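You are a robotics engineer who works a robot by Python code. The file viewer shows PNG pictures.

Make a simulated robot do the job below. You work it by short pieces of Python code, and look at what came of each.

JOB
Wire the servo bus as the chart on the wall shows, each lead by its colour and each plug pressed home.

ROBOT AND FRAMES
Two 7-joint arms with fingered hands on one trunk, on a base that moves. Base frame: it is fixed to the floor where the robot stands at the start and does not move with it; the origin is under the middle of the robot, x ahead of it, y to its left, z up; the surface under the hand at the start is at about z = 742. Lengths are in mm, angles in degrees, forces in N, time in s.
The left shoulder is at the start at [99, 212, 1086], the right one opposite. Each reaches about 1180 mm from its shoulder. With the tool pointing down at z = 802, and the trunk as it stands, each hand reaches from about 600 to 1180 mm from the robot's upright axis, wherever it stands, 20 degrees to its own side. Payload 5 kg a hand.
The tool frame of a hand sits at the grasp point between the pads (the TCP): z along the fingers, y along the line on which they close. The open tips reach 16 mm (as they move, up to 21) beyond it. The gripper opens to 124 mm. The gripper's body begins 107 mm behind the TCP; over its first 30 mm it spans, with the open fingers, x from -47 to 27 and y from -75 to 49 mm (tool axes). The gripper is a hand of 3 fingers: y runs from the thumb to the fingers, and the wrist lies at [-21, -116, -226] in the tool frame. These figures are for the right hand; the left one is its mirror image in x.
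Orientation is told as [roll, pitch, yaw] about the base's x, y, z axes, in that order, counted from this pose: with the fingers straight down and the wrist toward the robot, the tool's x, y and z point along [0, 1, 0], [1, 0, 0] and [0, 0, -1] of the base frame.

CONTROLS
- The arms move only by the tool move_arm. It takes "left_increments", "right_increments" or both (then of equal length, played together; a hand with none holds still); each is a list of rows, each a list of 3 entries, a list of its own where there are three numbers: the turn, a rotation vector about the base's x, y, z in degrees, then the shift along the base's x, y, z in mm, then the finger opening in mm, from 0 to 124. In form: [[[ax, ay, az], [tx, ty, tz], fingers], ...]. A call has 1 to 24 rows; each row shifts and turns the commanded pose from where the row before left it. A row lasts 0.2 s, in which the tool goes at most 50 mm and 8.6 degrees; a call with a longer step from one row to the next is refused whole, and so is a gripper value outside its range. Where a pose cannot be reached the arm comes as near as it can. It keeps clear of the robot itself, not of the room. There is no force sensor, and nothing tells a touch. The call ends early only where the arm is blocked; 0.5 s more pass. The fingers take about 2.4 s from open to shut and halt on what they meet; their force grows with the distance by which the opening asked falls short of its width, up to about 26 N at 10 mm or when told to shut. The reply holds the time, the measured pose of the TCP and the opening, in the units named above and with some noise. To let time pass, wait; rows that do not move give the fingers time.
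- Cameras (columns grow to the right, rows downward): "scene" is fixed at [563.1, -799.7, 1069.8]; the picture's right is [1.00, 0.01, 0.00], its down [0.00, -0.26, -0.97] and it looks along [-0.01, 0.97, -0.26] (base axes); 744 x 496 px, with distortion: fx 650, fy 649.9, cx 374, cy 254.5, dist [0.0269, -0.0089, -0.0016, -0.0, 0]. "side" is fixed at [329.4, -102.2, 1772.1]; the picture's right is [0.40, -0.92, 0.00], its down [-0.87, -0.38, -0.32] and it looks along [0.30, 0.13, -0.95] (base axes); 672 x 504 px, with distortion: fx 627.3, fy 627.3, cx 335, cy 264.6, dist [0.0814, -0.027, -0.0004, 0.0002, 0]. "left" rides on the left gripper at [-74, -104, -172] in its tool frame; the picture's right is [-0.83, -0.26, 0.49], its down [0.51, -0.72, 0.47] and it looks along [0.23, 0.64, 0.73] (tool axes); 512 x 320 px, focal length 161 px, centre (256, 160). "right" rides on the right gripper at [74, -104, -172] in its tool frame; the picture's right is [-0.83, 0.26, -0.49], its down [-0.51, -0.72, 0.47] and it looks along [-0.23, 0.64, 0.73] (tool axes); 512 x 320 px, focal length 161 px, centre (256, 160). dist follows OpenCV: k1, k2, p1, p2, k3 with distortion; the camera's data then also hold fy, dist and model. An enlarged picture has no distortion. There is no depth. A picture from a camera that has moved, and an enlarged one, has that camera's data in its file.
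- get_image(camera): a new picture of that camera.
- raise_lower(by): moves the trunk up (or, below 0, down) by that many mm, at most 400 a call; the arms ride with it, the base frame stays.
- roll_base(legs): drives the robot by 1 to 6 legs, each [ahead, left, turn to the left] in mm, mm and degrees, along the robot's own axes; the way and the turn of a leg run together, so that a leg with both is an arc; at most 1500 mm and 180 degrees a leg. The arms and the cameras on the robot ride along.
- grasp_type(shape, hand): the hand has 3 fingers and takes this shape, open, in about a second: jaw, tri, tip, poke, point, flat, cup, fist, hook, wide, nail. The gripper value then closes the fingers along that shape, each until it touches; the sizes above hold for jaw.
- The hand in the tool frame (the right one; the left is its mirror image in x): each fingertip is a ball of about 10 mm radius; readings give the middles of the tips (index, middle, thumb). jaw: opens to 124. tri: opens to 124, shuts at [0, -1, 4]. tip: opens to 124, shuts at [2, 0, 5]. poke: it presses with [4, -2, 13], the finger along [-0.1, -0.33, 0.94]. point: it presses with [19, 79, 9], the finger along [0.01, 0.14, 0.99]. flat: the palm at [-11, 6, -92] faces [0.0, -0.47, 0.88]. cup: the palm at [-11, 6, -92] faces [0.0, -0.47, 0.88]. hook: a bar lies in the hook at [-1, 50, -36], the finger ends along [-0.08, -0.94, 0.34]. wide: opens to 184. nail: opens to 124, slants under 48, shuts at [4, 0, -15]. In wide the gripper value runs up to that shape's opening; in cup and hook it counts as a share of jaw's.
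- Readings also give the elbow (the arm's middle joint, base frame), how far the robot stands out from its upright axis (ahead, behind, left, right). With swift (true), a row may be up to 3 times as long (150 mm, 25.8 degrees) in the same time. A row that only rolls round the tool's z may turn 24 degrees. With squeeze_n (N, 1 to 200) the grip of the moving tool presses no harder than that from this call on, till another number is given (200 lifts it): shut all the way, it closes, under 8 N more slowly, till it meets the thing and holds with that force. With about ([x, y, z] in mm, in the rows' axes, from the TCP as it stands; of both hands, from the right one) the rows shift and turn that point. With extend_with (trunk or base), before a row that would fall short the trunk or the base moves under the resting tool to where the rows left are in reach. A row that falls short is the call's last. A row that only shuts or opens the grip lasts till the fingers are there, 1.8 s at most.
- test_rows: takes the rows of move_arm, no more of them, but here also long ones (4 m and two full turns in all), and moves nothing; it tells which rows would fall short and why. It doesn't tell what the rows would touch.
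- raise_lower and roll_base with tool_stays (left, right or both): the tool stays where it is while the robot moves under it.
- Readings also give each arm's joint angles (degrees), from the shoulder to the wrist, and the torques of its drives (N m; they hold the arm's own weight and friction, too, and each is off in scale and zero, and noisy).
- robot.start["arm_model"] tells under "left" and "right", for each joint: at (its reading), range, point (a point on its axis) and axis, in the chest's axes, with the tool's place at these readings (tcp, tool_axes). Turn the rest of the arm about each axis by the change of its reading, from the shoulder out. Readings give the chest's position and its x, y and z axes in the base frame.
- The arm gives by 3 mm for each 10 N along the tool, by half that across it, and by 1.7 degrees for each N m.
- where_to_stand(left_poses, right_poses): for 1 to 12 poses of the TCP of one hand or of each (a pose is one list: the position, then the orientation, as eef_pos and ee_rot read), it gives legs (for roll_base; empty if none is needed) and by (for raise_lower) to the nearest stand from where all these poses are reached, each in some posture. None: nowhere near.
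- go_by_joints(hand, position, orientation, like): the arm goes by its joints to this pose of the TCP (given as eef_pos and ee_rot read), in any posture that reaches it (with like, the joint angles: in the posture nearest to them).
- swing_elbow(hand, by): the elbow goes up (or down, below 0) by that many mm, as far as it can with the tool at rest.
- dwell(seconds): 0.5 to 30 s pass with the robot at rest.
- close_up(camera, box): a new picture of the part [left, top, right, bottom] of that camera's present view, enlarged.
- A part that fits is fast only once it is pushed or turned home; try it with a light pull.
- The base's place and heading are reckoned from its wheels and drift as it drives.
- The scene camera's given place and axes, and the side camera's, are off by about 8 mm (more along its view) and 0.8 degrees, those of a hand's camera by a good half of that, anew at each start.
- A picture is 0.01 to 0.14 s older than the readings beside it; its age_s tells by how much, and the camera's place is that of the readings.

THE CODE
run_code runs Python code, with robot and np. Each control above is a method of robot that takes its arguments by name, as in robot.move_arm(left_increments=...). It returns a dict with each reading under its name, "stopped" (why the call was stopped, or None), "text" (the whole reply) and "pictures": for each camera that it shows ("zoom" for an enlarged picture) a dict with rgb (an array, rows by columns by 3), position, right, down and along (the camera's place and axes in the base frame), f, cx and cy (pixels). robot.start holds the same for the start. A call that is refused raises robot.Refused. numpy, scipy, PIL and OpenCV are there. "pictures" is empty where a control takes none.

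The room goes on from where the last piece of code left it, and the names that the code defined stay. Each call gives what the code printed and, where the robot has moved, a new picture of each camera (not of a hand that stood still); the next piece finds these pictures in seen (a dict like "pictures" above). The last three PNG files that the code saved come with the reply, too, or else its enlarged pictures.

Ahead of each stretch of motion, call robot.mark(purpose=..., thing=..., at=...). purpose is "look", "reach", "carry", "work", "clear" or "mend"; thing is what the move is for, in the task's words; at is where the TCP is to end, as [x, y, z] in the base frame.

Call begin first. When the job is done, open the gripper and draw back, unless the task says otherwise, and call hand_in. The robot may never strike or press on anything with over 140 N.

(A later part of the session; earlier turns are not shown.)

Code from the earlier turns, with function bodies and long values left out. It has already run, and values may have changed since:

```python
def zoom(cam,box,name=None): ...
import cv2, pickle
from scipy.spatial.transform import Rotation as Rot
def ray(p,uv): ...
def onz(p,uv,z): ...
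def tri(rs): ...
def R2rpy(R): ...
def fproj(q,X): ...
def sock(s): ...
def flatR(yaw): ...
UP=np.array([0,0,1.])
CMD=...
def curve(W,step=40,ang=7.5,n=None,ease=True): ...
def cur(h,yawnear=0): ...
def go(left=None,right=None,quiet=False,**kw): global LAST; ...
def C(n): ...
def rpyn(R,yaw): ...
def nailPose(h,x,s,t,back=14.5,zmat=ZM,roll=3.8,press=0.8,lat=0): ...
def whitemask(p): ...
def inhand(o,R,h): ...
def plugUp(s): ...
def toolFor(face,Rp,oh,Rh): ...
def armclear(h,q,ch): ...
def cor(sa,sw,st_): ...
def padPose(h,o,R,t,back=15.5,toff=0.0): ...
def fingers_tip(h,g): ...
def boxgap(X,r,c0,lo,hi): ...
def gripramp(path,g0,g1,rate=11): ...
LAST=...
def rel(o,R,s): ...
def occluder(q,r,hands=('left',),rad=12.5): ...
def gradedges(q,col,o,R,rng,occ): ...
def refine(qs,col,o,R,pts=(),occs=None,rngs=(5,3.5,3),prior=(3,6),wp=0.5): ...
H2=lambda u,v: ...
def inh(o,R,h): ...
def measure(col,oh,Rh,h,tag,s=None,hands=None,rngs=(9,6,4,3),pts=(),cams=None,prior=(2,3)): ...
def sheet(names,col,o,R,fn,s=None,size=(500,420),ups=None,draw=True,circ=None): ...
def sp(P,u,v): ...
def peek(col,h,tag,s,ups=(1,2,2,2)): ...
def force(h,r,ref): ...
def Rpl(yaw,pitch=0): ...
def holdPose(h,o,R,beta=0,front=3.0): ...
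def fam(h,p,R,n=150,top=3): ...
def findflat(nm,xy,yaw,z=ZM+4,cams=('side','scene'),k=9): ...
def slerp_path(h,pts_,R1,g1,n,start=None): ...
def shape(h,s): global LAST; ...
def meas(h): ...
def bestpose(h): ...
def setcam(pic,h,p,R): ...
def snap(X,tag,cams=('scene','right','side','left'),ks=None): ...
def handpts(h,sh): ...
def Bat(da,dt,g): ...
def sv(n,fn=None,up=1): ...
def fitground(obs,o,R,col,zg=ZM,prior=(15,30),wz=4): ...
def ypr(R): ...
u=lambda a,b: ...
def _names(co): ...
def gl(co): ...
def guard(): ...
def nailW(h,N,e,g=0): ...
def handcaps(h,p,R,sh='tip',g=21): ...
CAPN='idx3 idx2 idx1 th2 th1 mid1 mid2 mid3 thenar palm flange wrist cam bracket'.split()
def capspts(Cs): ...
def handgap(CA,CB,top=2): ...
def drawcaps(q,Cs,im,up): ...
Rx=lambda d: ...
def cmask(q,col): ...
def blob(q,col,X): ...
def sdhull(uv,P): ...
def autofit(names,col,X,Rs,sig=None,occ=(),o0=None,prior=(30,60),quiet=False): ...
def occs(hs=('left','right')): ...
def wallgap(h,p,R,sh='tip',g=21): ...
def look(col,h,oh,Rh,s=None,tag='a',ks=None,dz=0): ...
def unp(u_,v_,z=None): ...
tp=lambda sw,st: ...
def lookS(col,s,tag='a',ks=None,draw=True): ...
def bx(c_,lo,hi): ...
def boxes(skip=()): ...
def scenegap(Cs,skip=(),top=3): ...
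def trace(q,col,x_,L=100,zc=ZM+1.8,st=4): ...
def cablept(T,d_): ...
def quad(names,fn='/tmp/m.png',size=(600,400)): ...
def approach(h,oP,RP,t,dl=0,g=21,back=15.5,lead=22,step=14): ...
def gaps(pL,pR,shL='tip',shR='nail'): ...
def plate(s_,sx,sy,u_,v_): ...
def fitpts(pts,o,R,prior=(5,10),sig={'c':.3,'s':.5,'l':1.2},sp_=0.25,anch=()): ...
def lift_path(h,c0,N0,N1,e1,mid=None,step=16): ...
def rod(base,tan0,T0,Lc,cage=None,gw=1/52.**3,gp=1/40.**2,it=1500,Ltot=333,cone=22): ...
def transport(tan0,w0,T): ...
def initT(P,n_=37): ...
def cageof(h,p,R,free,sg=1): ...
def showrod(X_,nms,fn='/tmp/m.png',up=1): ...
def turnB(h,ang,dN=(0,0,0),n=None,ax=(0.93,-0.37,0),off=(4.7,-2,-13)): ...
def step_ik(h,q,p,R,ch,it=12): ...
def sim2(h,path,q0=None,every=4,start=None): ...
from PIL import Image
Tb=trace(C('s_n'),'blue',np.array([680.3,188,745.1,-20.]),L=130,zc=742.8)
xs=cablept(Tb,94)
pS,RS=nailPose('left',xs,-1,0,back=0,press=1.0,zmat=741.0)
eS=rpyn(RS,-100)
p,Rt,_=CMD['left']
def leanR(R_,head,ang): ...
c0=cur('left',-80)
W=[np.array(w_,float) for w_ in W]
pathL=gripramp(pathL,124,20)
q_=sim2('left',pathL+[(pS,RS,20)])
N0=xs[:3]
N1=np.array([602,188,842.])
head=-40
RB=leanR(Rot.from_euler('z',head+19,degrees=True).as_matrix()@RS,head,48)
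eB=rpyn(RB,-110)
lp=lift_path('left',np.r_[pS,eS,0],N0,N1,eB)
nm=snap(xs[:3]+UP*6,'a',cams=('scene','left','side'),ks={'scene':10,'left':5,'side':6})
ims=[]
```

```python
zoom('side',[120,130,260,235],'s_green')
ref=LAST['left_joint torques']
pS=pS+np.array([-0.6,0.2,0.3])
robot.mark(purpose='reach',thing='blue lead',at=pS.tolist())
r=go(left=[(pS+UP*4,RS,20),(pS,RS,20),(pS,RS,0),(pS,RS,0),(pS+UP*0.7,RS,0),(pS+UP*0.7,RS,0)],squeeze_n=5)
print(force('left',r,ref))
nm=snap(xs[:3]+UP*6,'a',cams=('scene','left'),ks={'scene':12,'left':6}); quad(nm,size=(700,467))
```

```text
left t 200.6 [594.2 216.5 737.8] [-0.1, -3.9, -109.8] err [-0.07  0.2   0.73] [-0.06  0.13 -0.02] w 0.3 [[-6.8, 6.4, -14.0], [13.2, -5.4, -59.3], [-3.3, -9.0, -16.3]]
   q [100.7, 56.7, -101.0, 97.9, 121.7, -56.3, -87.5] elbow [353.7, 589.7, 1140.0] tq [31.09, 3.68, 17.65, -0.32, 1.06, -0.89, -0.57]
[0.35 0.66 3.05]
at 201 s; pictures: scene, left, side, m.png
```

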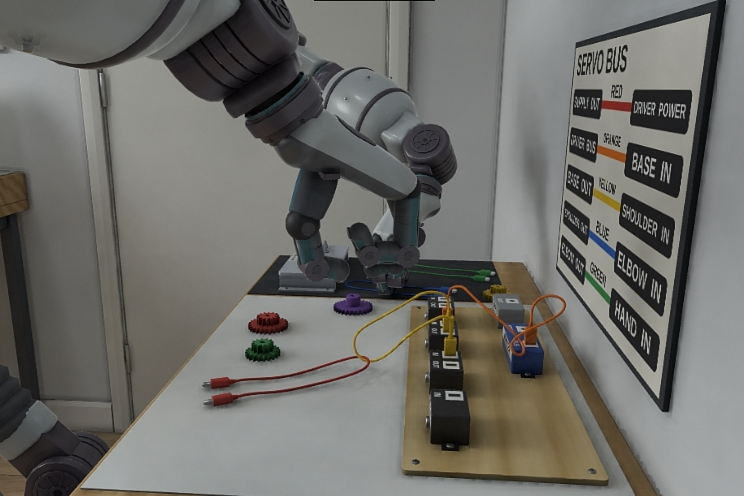

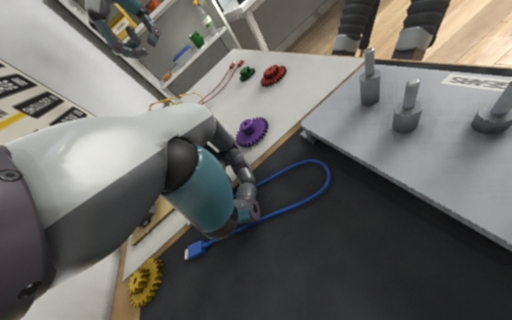

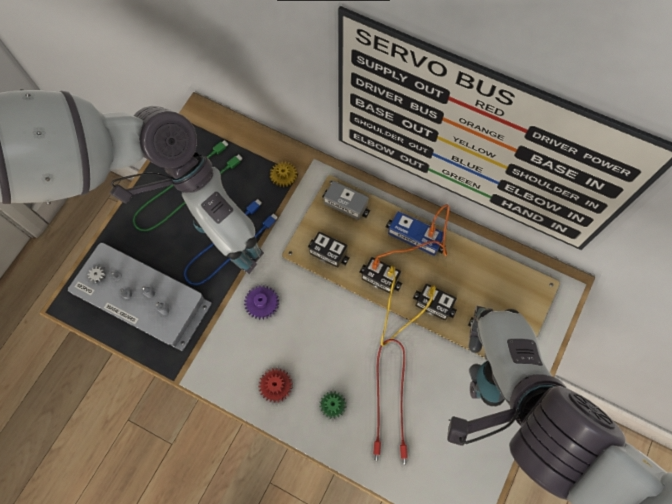

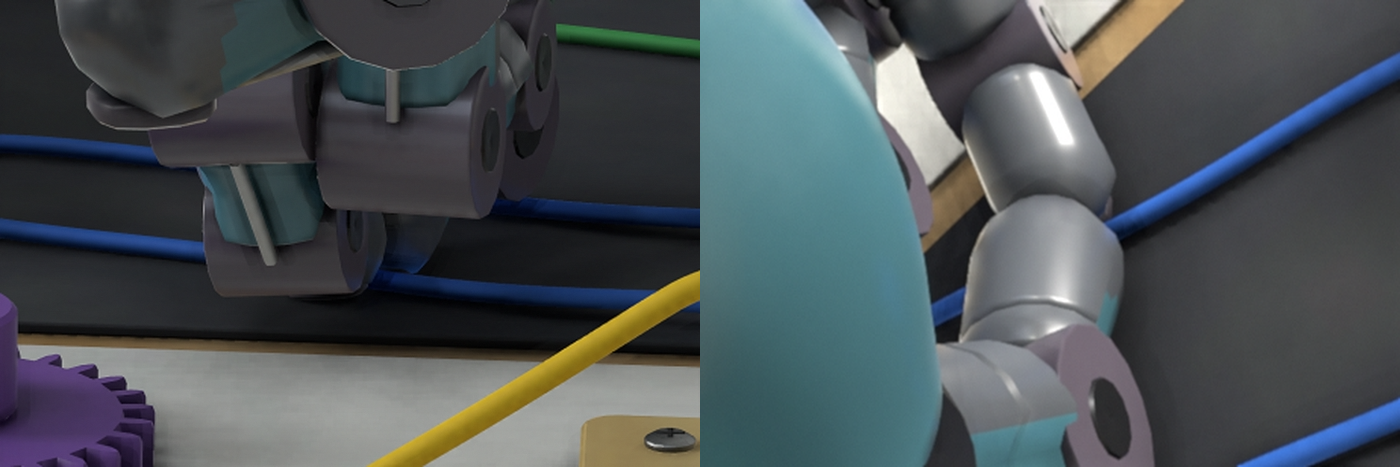

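```python
c0=cur('left',-110); lp=lift_path('left',c0,xs[:3],N1,eB)
cR=cur('right'); cR[6]=124
pathR=gripramp(curve([cR,[610,-60,900,0,0,32,60],[655,100,875,-5,0,48,21]],step=30,ang=6,n=len(lp)),124,21)
sim2('right',pathR); print(gaps(lp,pathR,'nail','tip')); print([scenegap(handcaps('right',p_[0],p_[1],'tip',p_[2]),top=1)[0] for p_ in pathR])
```

```text
0 [ 557. -191.  888.] [ 127.   69. -119.  136.   44.  -49.   67.] elb [ 275. -648. 1244.] (281, 296) 0.0
4 [599. -91. 899.] [ 127.   52. -116.  131.   47.  -51.   67.] elb [ 389. -572. 1266.] (277, 253) 0.0
8 [632.  11. 894.] [ 127.   38. -115.  122.   49.  -49.   63.] elb [ 471. -478. 1275.] (265, 205) 0.0
12 [655. 100. 875.] [ 125.   26. -114.  113.   51.  -46.   57.] elb [ 517. -393. 1269.] (242, 175) 0.0
right worst (table, wall) [242 175] miss 0.0 joint step 4
[322, 297, 271, 244, 217, 192, 168, 145, 125, 108, 96, 88, 82]
[(86, 'bSI', 'idx3'), (78, 'bSI', 'idx3'), (76, 'bSI', 'idx3'), (80, 'bSI', 'idx3'), (82, 'bBO', 'idx3'), (79, 'bBO', 'idx3'), (78, 'bBI', 'idx3'), (77, 'bBI', 'idx3'), (81, 'bBI', 'idx3'), (82, 'bBI', 'th2'), (88, 'bBI', 'th2'), (86, 'E', 'idx3'), (83, 'E', 'th2')]
at 201 s; pictures: none, as the robot has not moved
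```

```python
robot.mark(purpose='reach',thing='blue plug',at=pathR[-1][0].tolist())
shape('right','tip')
robot.mark(purpose='carry',thing='blue lead, lifted so the right hand can take its plug',at=lp[-1][0].tolist())
r=go(left=lp,right=pathR,squeeze_n=5)
X0=N1+flatR(head)[:,0]*56-UP*48
names=snap(X0,'a',ks={'scene':7,'side':6,'left':4,'right':4}); quad(names,size=(700,467))
```

```text
left t 204.6 [605.4 183.6 843.7] [47.9, -2.2, -133.3] err [0.26 0.6  1.28] [-0.09  0.26  0.05] w 0.3 [[-6.8, 6.4, -14.0], [13.4, -3.0, -68.7], [-3.3, -9.0, -16.3]]
   q [90.7, 69.5, -86.5, 111.7, 135.0, -43.5, -141.1] elbow [252.8, 649.3, 1141.4] tq [25.14, 9.58, 18.65, 1.44, 1.2, -0.32, -0.47]
right t 204.6 [653.9  99.9 874.8] [-4.8, 0.0, 47.8] err [-1.1 -0.1 -0.2] [ 0.13  0.15 -0.2 ] w 19.5 [[2.0, 20.6, 5.1], [-12.2, -3.5, -58.1], [0.4, -21.4, 4.2]]
   q [124.3, 26.1, -114.2, 113.1, 50.6, -46.0, 57.6] elbow [514.8, -395.0, 1266.9] tq [36.86, 0.69, 16.67, 1.69, -0.72, 0.39, 0.12]
at 206 s; pictures: scene, right, left, side, m.png
```

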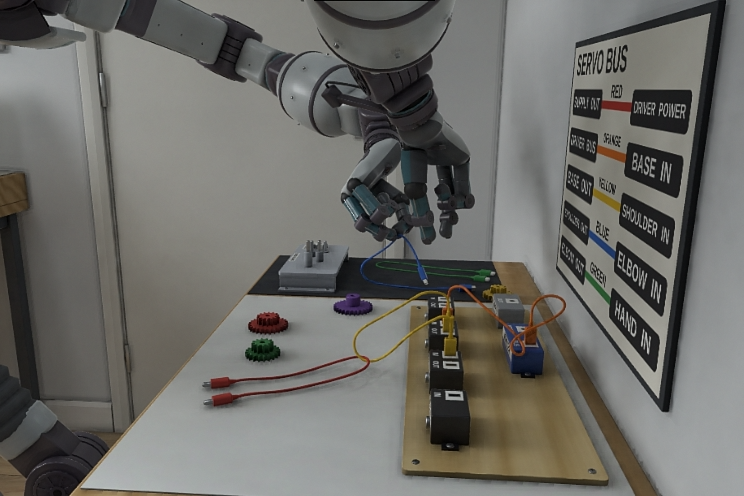

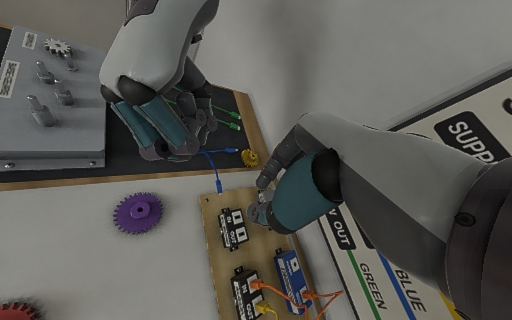

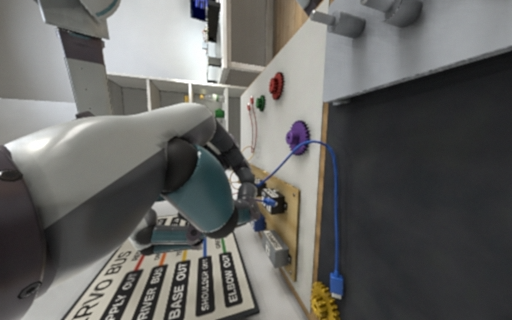

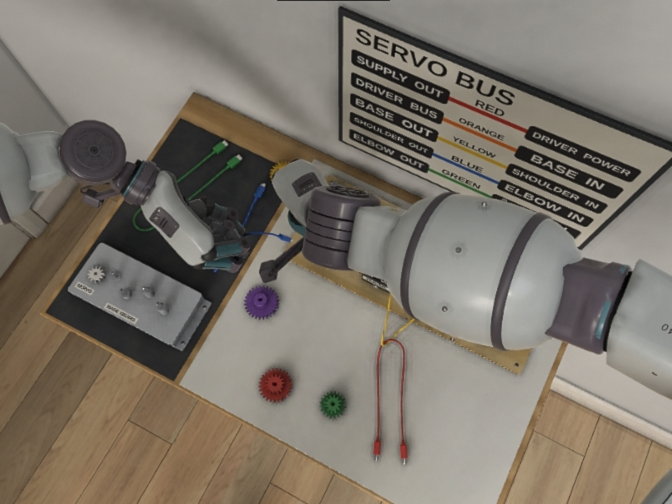

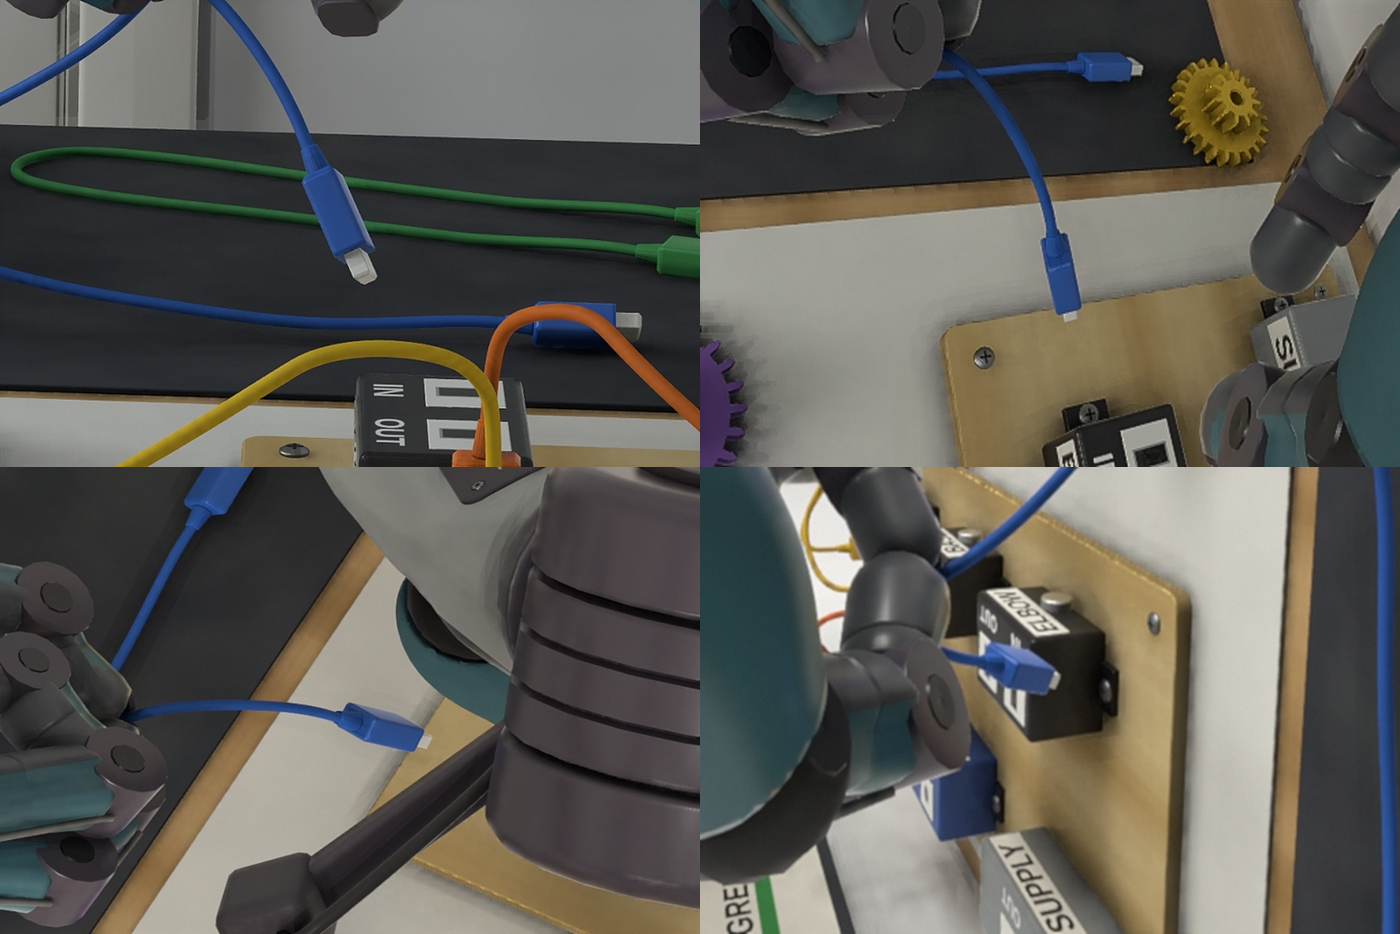

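```python
q=C('c_a'); q2=C('s_a')
Xc=tri([ray(q,np.array([338*744/700,212*496/467])),ray(q2,np.array([388*672/700,(727-467)*504/467]))])[0]; print(Xc)
names=snap(Xc,'a',ks={'scene':12,'side':10,'left':8,'right':8})
oP,RP=autofit(names,'blue',Xc,[Rpl(-55,52)@Rx(a_) for a_ in (-60,-30,0,30,60,90)],occ=occs())
sheet(names,'blue',oP,RP,'/tmp/m.png',None,size=(600,480),ups=(1,2,1,2))
```

```text
[639.94 137.31 803.46]
fit [635.49 136.26 785.61] [-58.4  58.1 -51.7] cost [np.float64(53.8), np.float64(53.9), np.float64(54.0), np.float64(54.9), np.float64(407.2), np.float64(407.4)] n [('c_a', 80), ('r_a', 89), ('s_a', 59), ('l_a', 86)] shifts [-0.2 -0.1  0.9  0.8  0.  -0.3 -0.3  2.1] sd [0.5 0.7 0.6 1.2 0.6 0.7]
at 208 s; pictures: m.png
```

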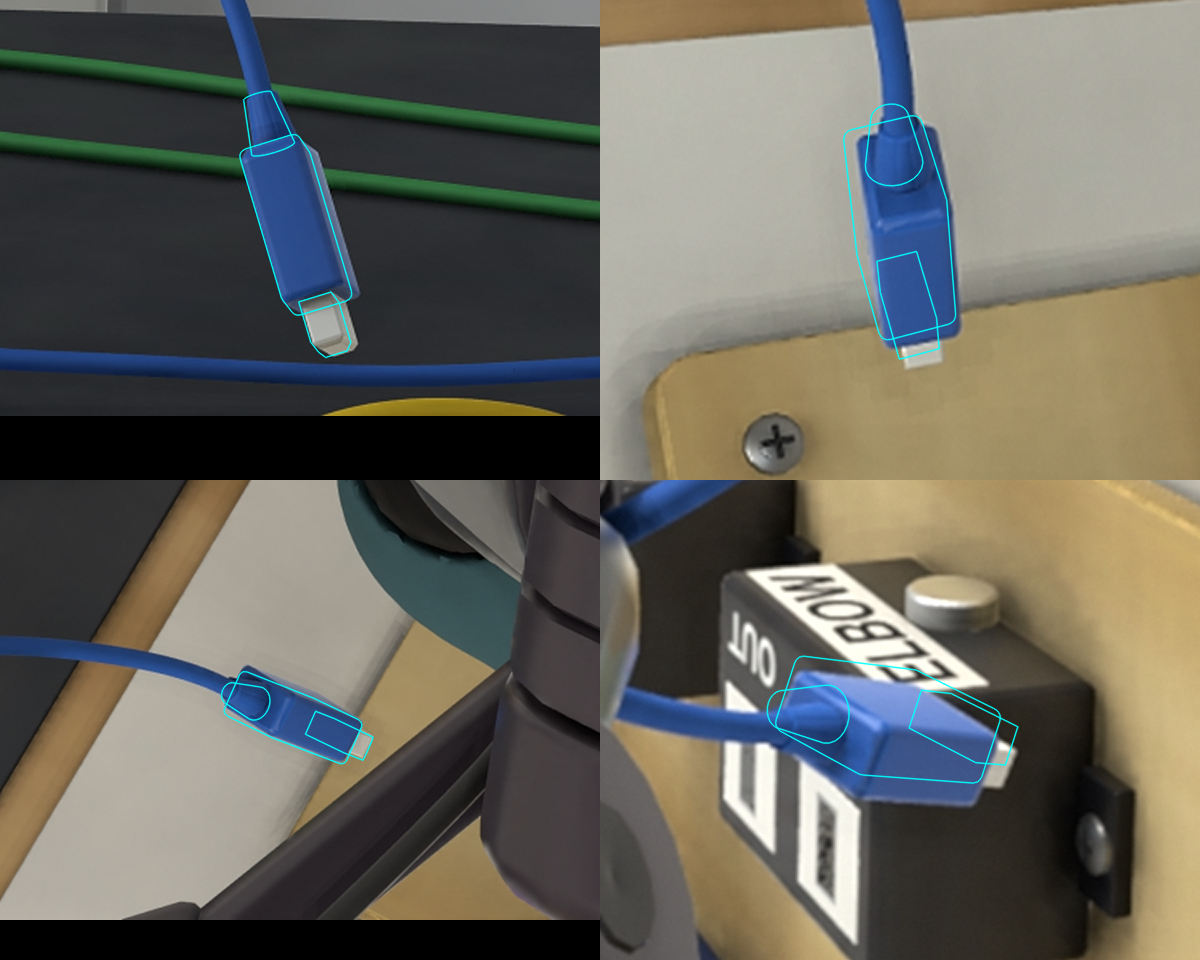

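```python
CB=handcaps('left',*CMD['left'][:2],'nail',10)
for dl in (0,15,90):
  for t_ in (40,50,60,70,80):
    pA,RA=padPose('right',oP,RP@Rx(dl),t_); CA=handcaps('right',pA,RA,'tip',21)
    oh_=(oP-pA)@RA; Rh_=RA.T@RP@Rx(0 if dl==90 else dl)
    pI,RI=toolFor(sock('SO'),plugUp(1),oh_,Rh_)
    print(dl,t_,pA.round(0),R2rpy(RA).round(0),handgap(CB,CA),scenegap(CA,top=1),'| ins',R2rpy(RI).round(0),scenegap(handcaps('right',pI,RI,'tip',12),top=3))
```

```text
0 40 [634. 145. 802.] [29. 24. 79.] [(31, 'th1', 'idx1'), (34, 'th2', 'idx1')] [(13, 'wall', 'wrist')] | ins [50.  0. -4.] [(5, 'S', 'th2'), (14, 'pSI', 'idx3'), (15, 'Sk', 'th2')]
0 50 [634. 145. 802.] [19. 24. 79.] [(19, 'th1', 'idx1'), (22, 'th2', 'idx1')] [(30, 'E', 'th2')] | ins [40.  0. -4.] [(5, 'S', 'th2'), (14, 'pSI', 'idx3'), (16, 'Sk', 'th2')]
0 60 [633. 145. 803.] [ 9. 24. 79.] [(6, 'th1', 'idx1'), (9, 'th2', 'idx1')] [(30, 'E', 'th2')] | ins [30.  0. -4.] [(5, 'S', 'th2'), (14, 'pSI', 'idx3'), (16, 'Sk', 'th2')]
0 70 [632. 145. 803.] [-1. 24. 79.] [(-9, 'th1', 'idx1'), (-5, 'th2', 'idx1')] [(30, 'E', 'th2')] | ins [20.  0. -4.] [(6, 'S', 'th2'), (14, 'pSI', 'idx3'), (16, 'Sk', 'th2')]
0 80 [632. 146. 803.] [-11.  24.  79.] [(-22, 'th1', 'idx1'), (-18, 'th2', 'idx1')] [(30, 'E', 'th2')] | ins [10.  0. -4.] [(6, 'S', 'idx3'), (14, 'pSI', 'idx3'), (16, 'Sk', 'th2')]
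15 40 [634. 144. 802.] [24. 18. 64.] [(39, 'th1', 'idx1'), (42, 'th1', 'idx2')] [(30, 'E', 'th2')] | ins [50.  0. -4.] [(5, 'S', 'th2'), (14, 'pSI', 'idx3'), (15, 'Sk', 'th2')]
15 50 [634. 144. 803.] [14. 18. 64.] [(29, 'th1', 'idx1'), (32, 'th2', 'idx1')] [(30, 'E', 'th2')] | ins [40.  0. -4.] [(5, 'S', 'th2'), (14, 'pSI', 'idx3'), (16, 'Sk', 'th2')]
15 60 [633. 144. 803.] [ 4. 18. 64.] [(17, 'th1', 'idx1'), (20, 'th2', 'idx1')] [(31, 'E', 'th2')] | ins [30.  0. -4.] [(5, 'S', 'th2'), (14, 'pSI', 'idx3'), (16, 'Sk', 'th2')]
15 70 [632. 145. 803.] [-6. 18. 64.] [(3, 'th1', 'idx1'), (7, 'th2', 'idx1')] [(31, 'E', 'th2')] | ins [20.  0. -4.] [(6, 'S', 'th2'), (14, 'pSI', 'idx3'), (16, 'Sk', 'th2')]
15 80 [632. 145. 803.] [-16.  18.  64.] [(-11, 'th1', 'idx1'), (-8, 'th2', 'idx1')] [(31, 'E', 'th2')] | ins [10.  0. -4.] [(6, 'S', 'idx3'), (14, 'pSI', 'idx3'), (16, 'Sk', 'th2')]
90 40 [630. 141. 803.] [ 24. -19.  -2.] [(15, 'mid1', 'thenar'), (16, 'mid2', 'thenar')] [(37, 'board', 'th2')] | ins [ 50.   0. -94.] [(-7, 'pSI', 'th2'), (-3, 'bSI', 'th2'), (5, 'S', 'th2')]
90 50 [630. 141. 803.] [ 14. -19.  -2.] [(-1, 'mid1', 'thenar'), (0, 'mid2', 'thenar')] [(37, 'board', 'th2')] | ins [ 40.   0. -94.] [(-7, 'pSI', 'th2'), (-4, 'bSI', 'th2'), (5, 'S', 'th2')]
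90 60 [630. 142. 803.] [  4. -19.  -2.] [(-19, 'mid1', 'thenar'), (-18, 'mid2', 'thenar')] [(37, 'board', 'th2')] | ins [ 30.   0. -94.] [(-6, 'pSI', 'th2'), (-5, 'bSI', 'th2'), (5, 'S', 'th2')]
90 70 [630. 143. 803.] [ -6. -19.  -2.] [(-34, 'mid1', 'thenar'), (-33, 'mid2', 'thenar')] [(37, 'board', 'th2')] | ins [ 20.   0. -94.] [(-7, 'bSI', 'th2'), (-6, 'pSI', 'th2'), (6, 'S', 'idx3')]
90 80 [630. 144. 803.] [-16. -19.  -2.] [(-32, 'idx2', 'thenar'), (-29, 'idx3', 'thenar')] [(37, 'board', 'th2')] | ins [ 10.   0. -94.] [(-9, 'bSI', 'th2'), (-6, 'pSI', 'th2'), (5, 'S', 'idx3')]
at 208 s; pictures: none, as the robot has not moved
```

```python
def pluggap(h,path,o_,R_,N_,sh='tip'):
    "gap of the hand to the plug and to the free lead"
    b=o_-R_[:,0]*27.3; L=np.linalg.norm(N_-b); c1=b-R_[:,0]*L*.45
    cab=np.array([(1-u)**2*b+2*u*(1-u)*c1+u*u*N_ for u in np.linspace(0,1,12)]); out=[]
    for p,Rt,g in path:
        P,r1,I=capspts(handcaps(h,p,Rt,sh,g)); L_=(P-o_)@R_
        d1=np.linalg.norm(np.maximum(np.maximum(np.array([-20.3,-6.3,-4])-L_,L_-np.array([6.3,6.3,4])),0),axis=1)-r1
        d2=np.linalg.norm(P[:,None]-cab[None],axis=2).min(1)-r1-1.8
        out.append((round(d1.min()),round(d2.min()),CAPN[I[d2.argmin()]]))
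    return out
def nailpt(h): p,Rt,_=CMD[h]; return p+Rt@np.array([-4.1*(1 if h=='left' else -1),-1.5,-8.0])
tA,dlA=55,6
path,pA,RA=approach('right',oP,RP,tA,dl=dlA,g=23)
print(pA,R2rpy(RA),len(path)); sim2('right',path)
print(gaps([CMD['left']],path,'nail','tip')); print(pluggap('right',path,oP,RP,nailpt('left')))
print([scenegap(handcaps('right',p_[0],p_[1],'tip',p_[2]),top=1)[0] for p_ in path])
```

```text
[633.45 144.73 802.6 ] [11.54 22.22 72.71] 9
0 [655. 106. 870.] [ 125.   25. -115.  111.   55.  -44.   53.] elb [ 518. -383. 1273.] (240, 168) 0.0
4 [654. 141. 834.] [ 123.   17. -116.   95.   91.  -42.   17.] elb [ 540. -316. 1258.] (218, 116) 0.0
8 [633. 145. 803.] [ 118.   12. -114.   87.  103.  -51.    2.] elb [ 547. -281. 1222.] (187, 94) 0.0
right worst (table, wall) [187  88] miss 0.0 joint step 10
[79, 69, 57, 47, 39, 35, 30, 21, 17]
[(59, 59, 'idx3'), (49, 48, 'idx3'), (40, 38, 'idx3'), (33, 30, 'idx3'), (25, 25, 'idx3'), (16, 20, 'th2'), (8, 14, 'th2'), (4, 11, 'th2'), (4, 11, 'idx3')]
[(79, 'E', 'th2'), (72, 'E', 'th2'), (65, 'E', 'th2'), (58, 'E', 'th2'), (51, 'E', 'th2'), (44, 'E', 'th2'), (35, 'E', 'th2'), (31, 'E', 'th2'), (30, 'E', 'th2')]
at 208 s; pictures: none, as the robot has not moved
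```

```python
robot.mark(purpose='reach',thing='blue plug',at=pA.tolist())
r=go(right=path,squeeze_n=15)
Xc=oP-RP[:,0]*10
names=snap(Xc,'a',ks={'scene':12,'side':10,'left':8,'right':8})
sheet(names,'blue',oP,RP,'/tmp/m.png',None,size=(600,480),ups=(1,2,1,2))
o2,R2=autofit(names,'blue',Xc,[RP],occ=occs(),o0=oP)
print(inhand(o2,R2,'right')); pA2,RA2=padPose('right',o2,R2@Rx(dlA),tA); print('shift in tool axes',(pA2-pA)@RA)
```

```text
right t 210.2 [633.5 144.3 802.7] [11.7, 22.1, 72.9] err [ 0.05 -0.43  0.1 ] [0.16 0.11 0.13] w 21.2 [[2.0, 20.6, 5.1], [-11.3, -4.1, -56.7], [-0.6, -21.9, 3.8]]
   q [118.7, 12.1, -114.1, 87.5, 103.4, -51.1, 1.8] elbow [545.8, -279.6, 1226.2] tq [42.0, -0.35, 16.22, -0.17, 0.34, 0.22, -0.05]
fit [632.69 137.21 783.83] [-63.1  58.8 -56.9] cost [np.float64(148.2)] n [('c_a', 100), ('r_a', 78), ('s_a', 132), ('l_a', 73)] shifts [-0.7 -0.1  1.3  0.9  0.2 -0.1  1.5  1.2] sd [0.7 0.8 0.7 1.6 0.7 0.8]
in hand: face [-5.52  0.24 19.47] axis [-0.54 -0.02  0.84] w [0.09 0.99 0.08] t_eff 57.3
(array([-5.52,  0.24, 19.47]), array([[-0.54,  0.09, -0.84],
       [-0.02,  0.99,  0.12],
       [ 0.84,  0.08, -0.53]]))
shift in tool axes [1.87 1.18 1.88]
at 210 s; pictures: scene, right, side, m.png
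```

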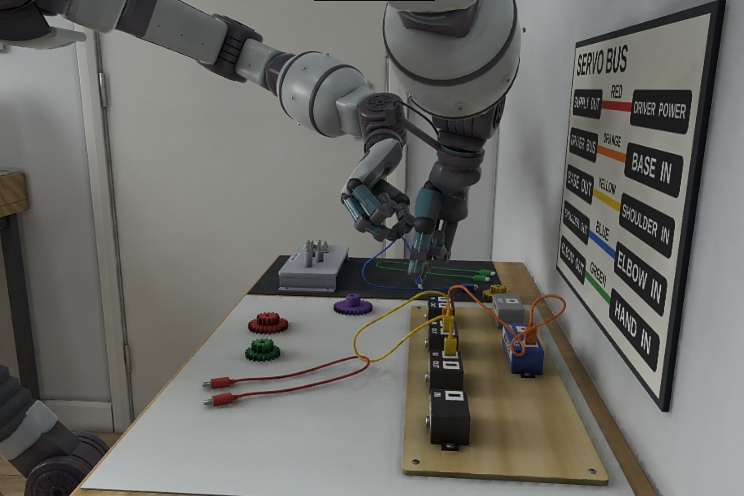

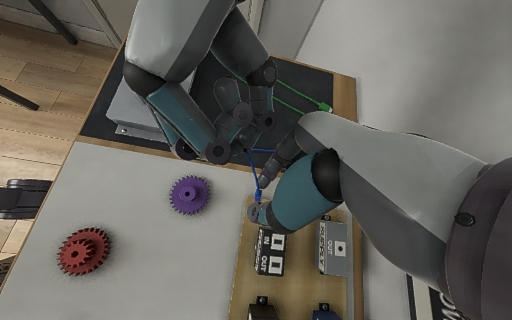

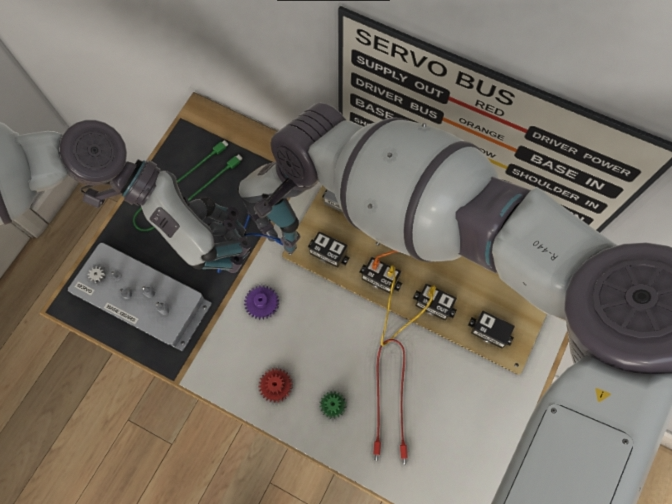

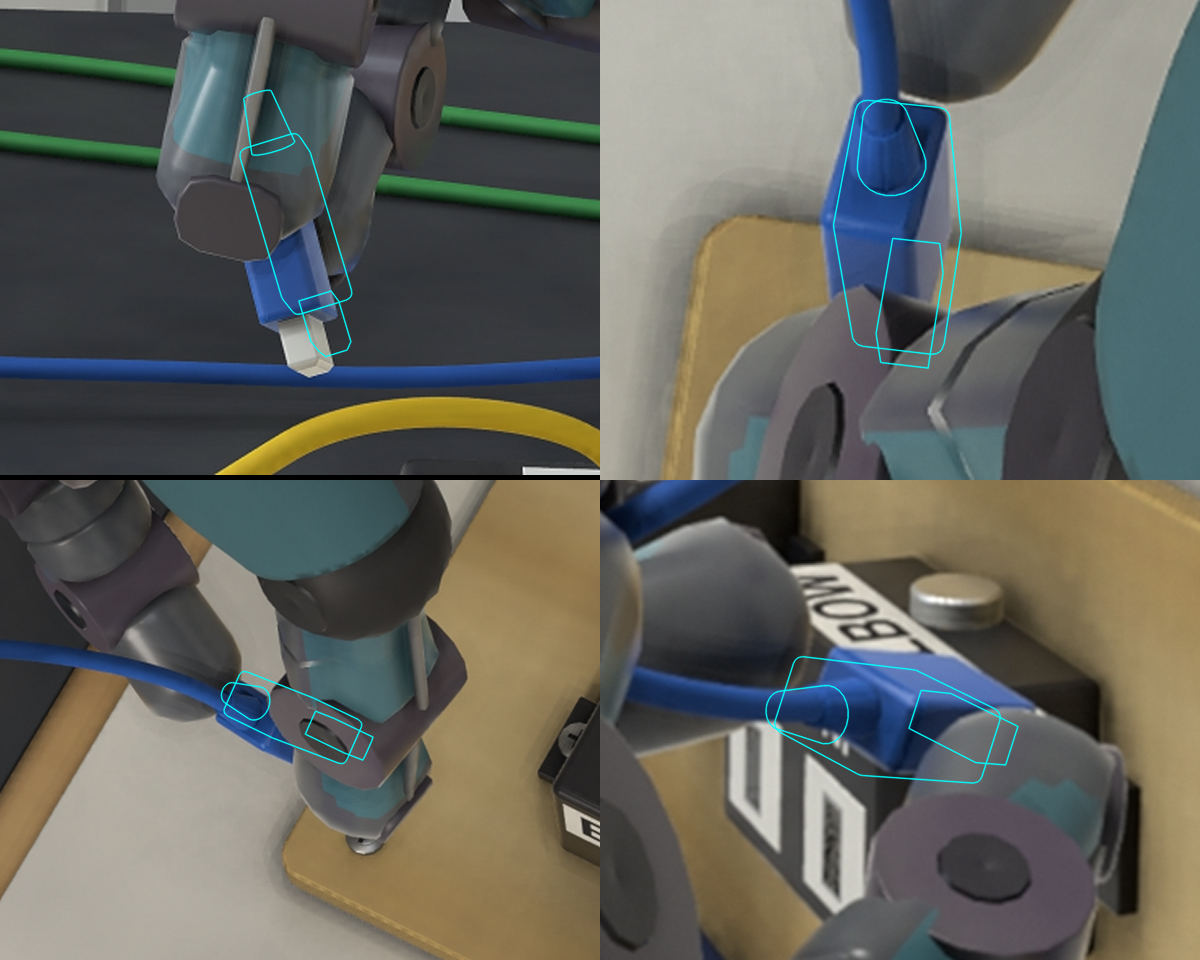

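```python
pA=pA+RA@np.array([2.0,1.0,2.2])
robot.mark(purpose='reach',thing='blue plug',at=pA.tolist())
r=go(right=[(pA,RA,20),(pA,RA,0)],squeeze_n=15)
names=snap(Xc-UP*2,'a',ks={'scene':12,'side':10,'left':8,'right':8})
o2,R2=autofit(names,'blue',Xc-UP*2,[R2],occ=occs(),o0=o2)
sheet(names,'blue',o2,R2,'/tmp/m.png',None,size=(600,480),ups=(1,2,1,2))
oh,Rh=inhand(o2,R2,'right')
```

```text
right t 211.6 [630.2 146.  799.9] [11.7, 22.2, 72.7] err [-1.04  0.31 -0.7 ] [ 0.06  0.14 -0.07] w 11.1 [[2.4, 13.3, 4.8], [-12.7, -3.7, -58.3], [0.1, -15.1, 4.5]]
   q [118.6, 12.1, -114.2, 87.8, 103.0, -50.8, 2.2] elbow [547.4, -280.7, 1225.4] tq [41.42, 0.69, 16.34, 0.57, 0.32, 0.25, 0.06]
fit [631.38 137.17 783.36] [-65.   61.7 -62.3] cost [np.float64(144.4)] n [('c_a', 111), ('r_a', 40), ('l_a', 88)] shifts [-0.2 -0.7 -0.   1.7  1.7  0.6] sd [0.6 4.2 2.3 5.  1.2 1.8]
in hand: face [-6.43 -0.98 18.11] axis [-0.5   0.01  0.86] w [0.17 0.98 0.09] t_eff 59.8
at 212 s; pictures: scene, right, side, m.png
```

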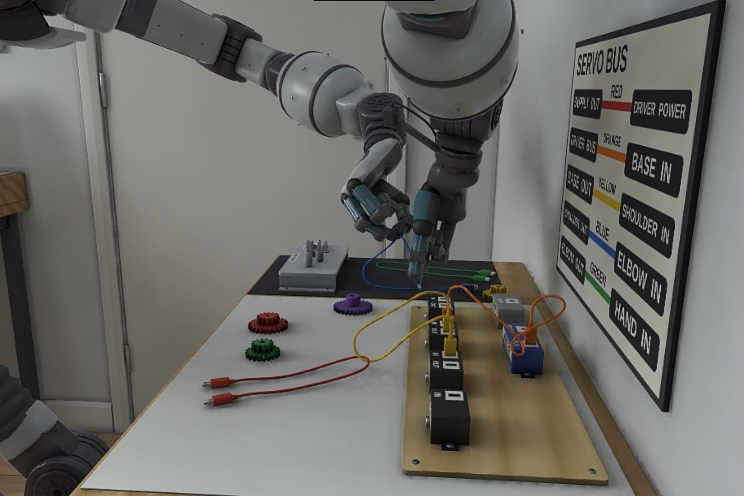

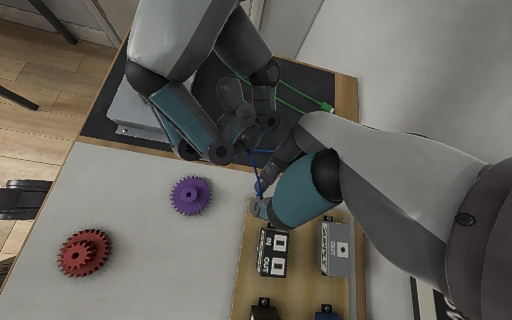

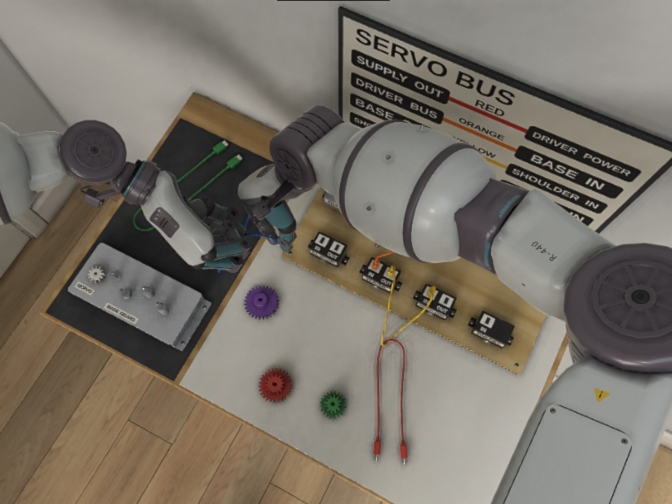

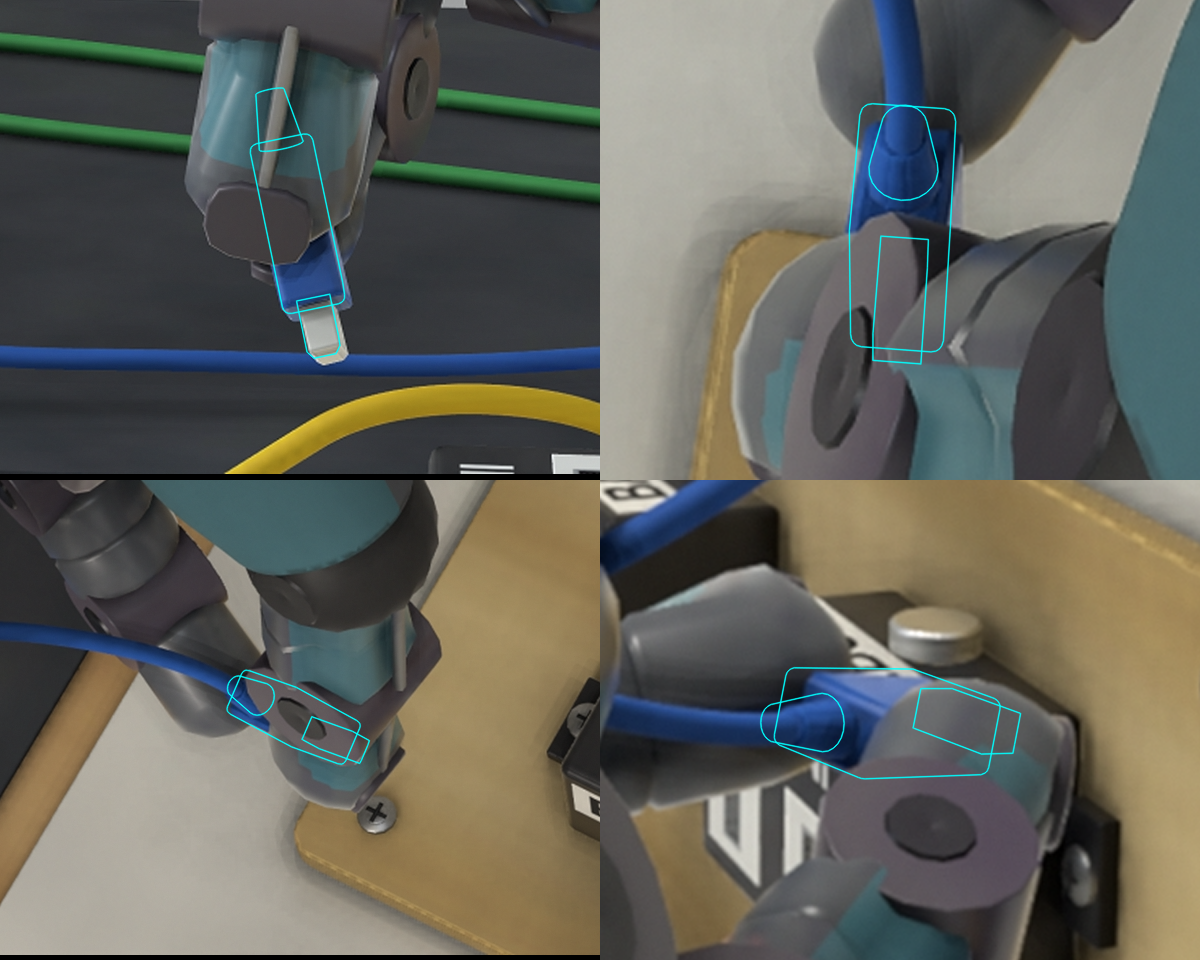

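```python
X=sock('SO')+np.array([-20,10,25])
nm=snap(X,'y',cams=('scene','side'),ks={'scene':5,'side':7})
ims=[C(n_)['rgb'] for n_ in nm]; print([i_.shape for i_ in ims])
Image.fromarray(np.hstack([np.pad(ims[0],((0,max(0,ims[1].shape[0]-ims[0].shape[0])),(0,0),(0,0))),np.pad(ims[1],((0,max(0,ims[0].shape[0]-ims[1].shape[0])),(0,0),(0,0)))])).save('/tmp/m.png')
def hull3(nms,col,lo,hi,st=1.5,dil=1):
    G=np.stack(np.meshgrid(*[np.arange(a_,b_,st) for a_,b_ in zip(lo,hi)],indexing='ij'),-1).reshape(-1,3)
    for n_ in nms:
        q=C(n_); m=cv2.dilate(cmask(q,col).astype(np.uint8),np.ones((2*dil+1,2*dil+1),np.uint8))
        uv=np.round(fproj(q,G)).astype(int); ok=(uv[:,0]>=0)&(uv[:,0]<m.shape[1])&(uv[:,1]>=0)&(uv[:,1]<m.shape[0])
        G=G[ok]; uv=uv[ok]; G=G[m[uv[:,1],uv[:,0]]>0]
    return G
G=hull3(nm,'yellow',(560,-180,780),(670,-75,850))
for x_ in range(565,665,6):
    s_=G[abs(G[:,0]-x_)<1]
    if len(s_):
        s_=s_[np.argsort(s_[:,1])]; gp=np.split(s_,np.where(np.diff(s_[:,1])>4)[0]+1); print(x_,[g_[:,1:].mean(0).round(0).tolist() for g_ in gp])
```

```text
[(500, 744, 3), (506, 672, 3)]
565 [[-92.0, 808.0]]
571 [[-95.0, 812.0]]
577 [[-99.0, 818.0]]
583 [[-111.0, 825.0], [-104.0, 825.0], [-84.0, 832.0]]
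589 [[-105.0, 815.0]]
595 [[-105.0, 801.0]]
601 [[-111.0, 811.0]]
607 [[-114.0, 817.0]]
613 [[-116.0, 823.0]]
619 [[-117.0, 816.0]]
625 [[-117.0, 824.0], [-99.0, 848.0]]
631 [[-117.0, 827.0]]
637 [[-115.0, 827.0], [-100.0, 821.0]]
643 [[-115.0, 816.0], [-106.0, 846.0]]
649 [[-117.0, 806.0], [-106.0, 828.0], [-100.0, 788.0]]
655 [[-134.0, 804.0], [-115.0, 790.0], [-100.0, 792.0]]
at 212 s; pictures: m.png
```

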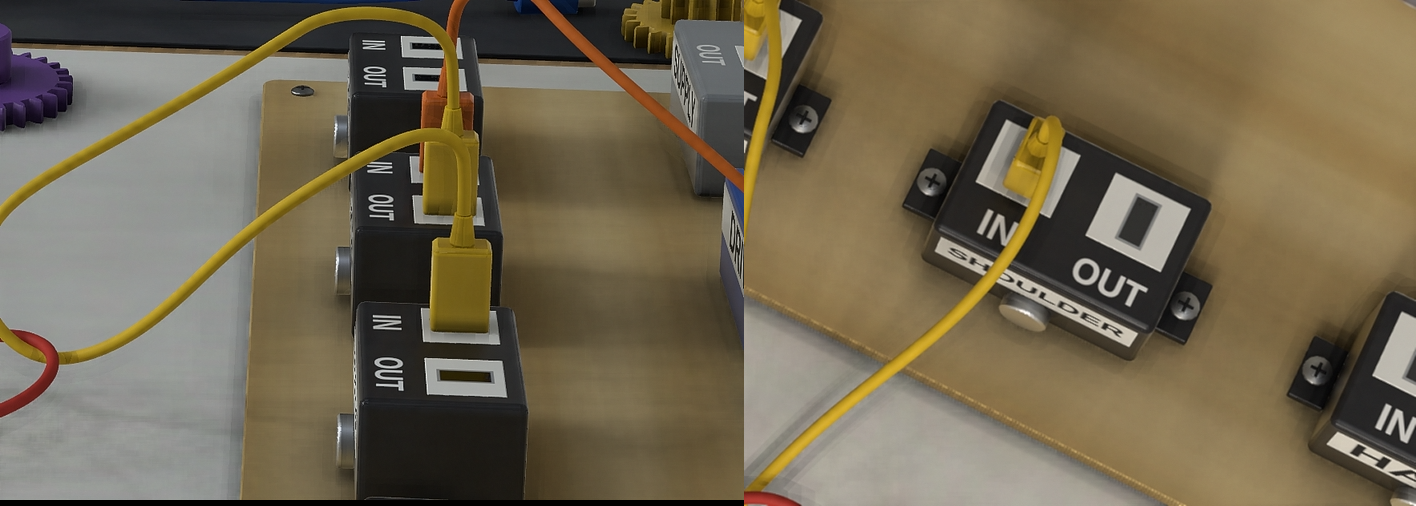

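```python
oh=np.array([-6.2,-0.9,18.6]); a_=np.array([-0.5,0,0.866]); w_=np.array([0.06,1,0.035]); w_-=a_*(w_@a_); w_/=np.linalg.norm(w_); Rh=np.array([a_,w_,np.cross(a_,w_)]).T
S=sock('SO'); pH,RH=toolFor(S+UP*20,plugUp(1),oh,Rh); eH=R2rpy(RH); print(pH,eH)
cR=cur('right',60); cL=cur('left',-130); pB,RB,_=CMD['left']
WR=[cR,[641,128,835,13,19,64,0],[655,50,868,19,12,42,0],[655,-70,870,26,4,14,0],[650,-146,856,*eH,0],[*pH,*eH,0]]
pr=curve(WR,step=30,ang=6.5)
back=-RB[:,2]
WL=[np.r_[pB,cL[3:6],15],np.r_[pB+back*25,cL[3:6],15],np.r_[590,225,890,36,-2,-112,18],np.r_[610,205,895,14,0,-55,21],np.r_[636,165,875,0,0,0,21]]
pl=[(pB,RB,15)]+curve(WL,step=25,ang=7.8)
pr=[tuple(CMD['right'])]*3+pr
print(len(pl),len(pr)); sim2('left',pl); sim2('right',pr); print(gaps(pl,pr,'nail','tip'))
print([scenegap(handcaps('right',p_[0],p_[1],'tip',12),top=1)[0] for p_ in pr]); print([scenegap(handcaps('left',p_[0],p_[1],'nail',21),top=1)[0] for p_ in pl])
```

```text
[ 649.77 -147.08  816.91] [30.   -0.   -7.85]
22 20
0 [605. 183. 842.] [  91.   69.  -86.  112.  135.  -43. -141.] elb [ 254.  647. 1141.] (153, 225) 0.0
4 [590. 222. 887.] [  98.   76.  -89.  120.  123.  -38. -113.] elb [ 212.  669. 1183.] (212, 266) 0.0
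8 [595. 221. 893.] [106.  75. -95. 127.  87. -34. -51.] elb [ 227.  666. 1196.] (242, 286) 0.0
12 [607. 208. 895.] [105.  70. -92. 129.  61. -45.   1.] elb [ 265.  650. 1187.] (257, 281) 0.0
16 [620. 192. 891.] [102.  65. -88. 129.  48. -58.  39.] elb [ 300.  630. 1168.] (251, 275) 0.0
20 [634. 168. 877.] [ 98.  58. -85. 128.  38. -75.  73.] elb [ 342.  598. 1136.] (229, 269) 0.0
21 [636. 165. 875.] [ 97.  57. -85. 128.  38. -77.  77.] elb [ 347.  593. 1132.] (226, 268) 0.0
left worst (table, wall) [153 225] miss 0.0 joint step 16
0 [631. 146. 801.] [ 119.   12. -114.   88.  103.  -51.    2.] elb [ 547. -279. 1224.] (185, 96) 0.0
4 [641. 128. 835.] [ 121.   17. -114.   92.  102.  -48.   11.] elb [ 540. -320. 1245.] (216, 92) 0.0
8 [655.  54. 868.] [ 125.   31. -117.  103.   94.  -36.   33.] elb [ 498. -430. 1272.] (234, 104) 0.0
12 [655. -41. 870.] [ 125.   47. -119.  115.   66.  -30.   69.] elb [ 421. -539. 1258.] (217, 157) 0.0
16 [ 652. -125.  865.] [ 113.   61. -110.  124.   36.  -39.  101.] elb [ 330. -614. 1200.] (203, 224) 0.0
19 [ 650. -147.  817.] [ 105.   62. -108.  123.   23.  -40.  111.] elb [ 316. -619. 1167.] (159, 241) 0.0
right worst (table, wall) [159  92] miss 0.0 joint step 9
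[14, 25, 42, 62, 81, 90, 100, 108, 115, 126, 140, 156, 175, 196, 217, 237, 258, 273, 257, 239, 220, 212]
[(31, 'E', 'th2'), (31, 'E', 'th2'), (31, 'E', 'th2'), (38, 'E', 'th2'), (50, 'E', 'th2'), (55, 'E', 'idx3'), (61, 'E', 'idx3'), (69, 'E', 'idx3'), (73, 'E', 'idx3'), (61, 'bBI', 'th2'), (54, 'bBI', 'th2'), (47, 'bBI', 'idx3'), (48, 'bBO', 'idx3'), (49, 'bBO', 'idx3'), (55, 'bSI', 'th2'), (49, 'bSI', 'th2'), (45, 'bSI', 'idx3'), (44, 'bSI', 'th2'), (25, 'bSI', 'th2'), (20, 'bSI', 'th2')]
[(51, 'stand', 'idx1'), (53, 'stand', 'idx2'), (65, 'stand', 'idx2'), (76, 'stand', 'idx2'), (84, 'stand', 'idx2'), (89, 'stand', 'idx2'), (94, 'stand', 'idx2'), (98, 'stand', 'idx2'), (104, 'stand', 'idx2'), (105, 'stand', 'th1'), (105, 'stand', 'th1'), (106, 'stand', 'th1'), (107, 'stand', 'th1'), (107, 'stand', 'th1'), (107, 'stand', 'th1'), (107, 'stand', 'th1'), (106, 'stand', 'th1'), (105, 'stand', 'th1'), (104, 'stand', 'th1'), (103, 'stand', 'th1'), (103, 'stand', 'th1'), (104, 'stand', 'th1')]
at 212 s; pictures: none, as the robot has not moved
```

```python
robot.mark(purpose='carry',thing='blue plug to SHOULDER OUT',at=pH.tolist())
r=go(left=pl,right=pr,squeeze_n=18)
names,o,R=look('blue','right',oh,Rh,'SO')
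```

```text
left t 217.1 [635.2 165.8 875.3] [-0.1, -0.2, -0.1] err [-0.8  0.8  0.3] [-0.1 -0.2 -0.1] w 21.2 [[-4.8, 21.4, -15.1], [13.6, -4.6, -57.0], [-3.3, -20.7, -17.3]]
   q [98.3, 57.2, -86.5, 128.5, 37.5, -75.9, 77.3] elbow [348.9, 594.6, 1139.5] tq [29.25, 4.34, 18.9, 1.29, -1.07, -0.03, -0.51]
right t 217.1 [ 650.  -145.5  816.3] [30.2, -0.4, -8.1] err [ 0.23  1.58 -0.61] [ 0.14 -0.42 -0.25] w 9.0 [[2.4, 13.3, 4.8], [-12.1, -2.8, -70.4], [0.5, -13.5, 2.8]]
   q [105.6, 62.2, -108.2, 123.2, 22.0, -40.7, 112.5] elbow [318.8, -621.3, 1169.4] tq [26.94, 4.03, 14.95, 6.32, -0.95, 0.16, 0.13]
at 217 s; pictures: scene, right, left, side, m.png
```

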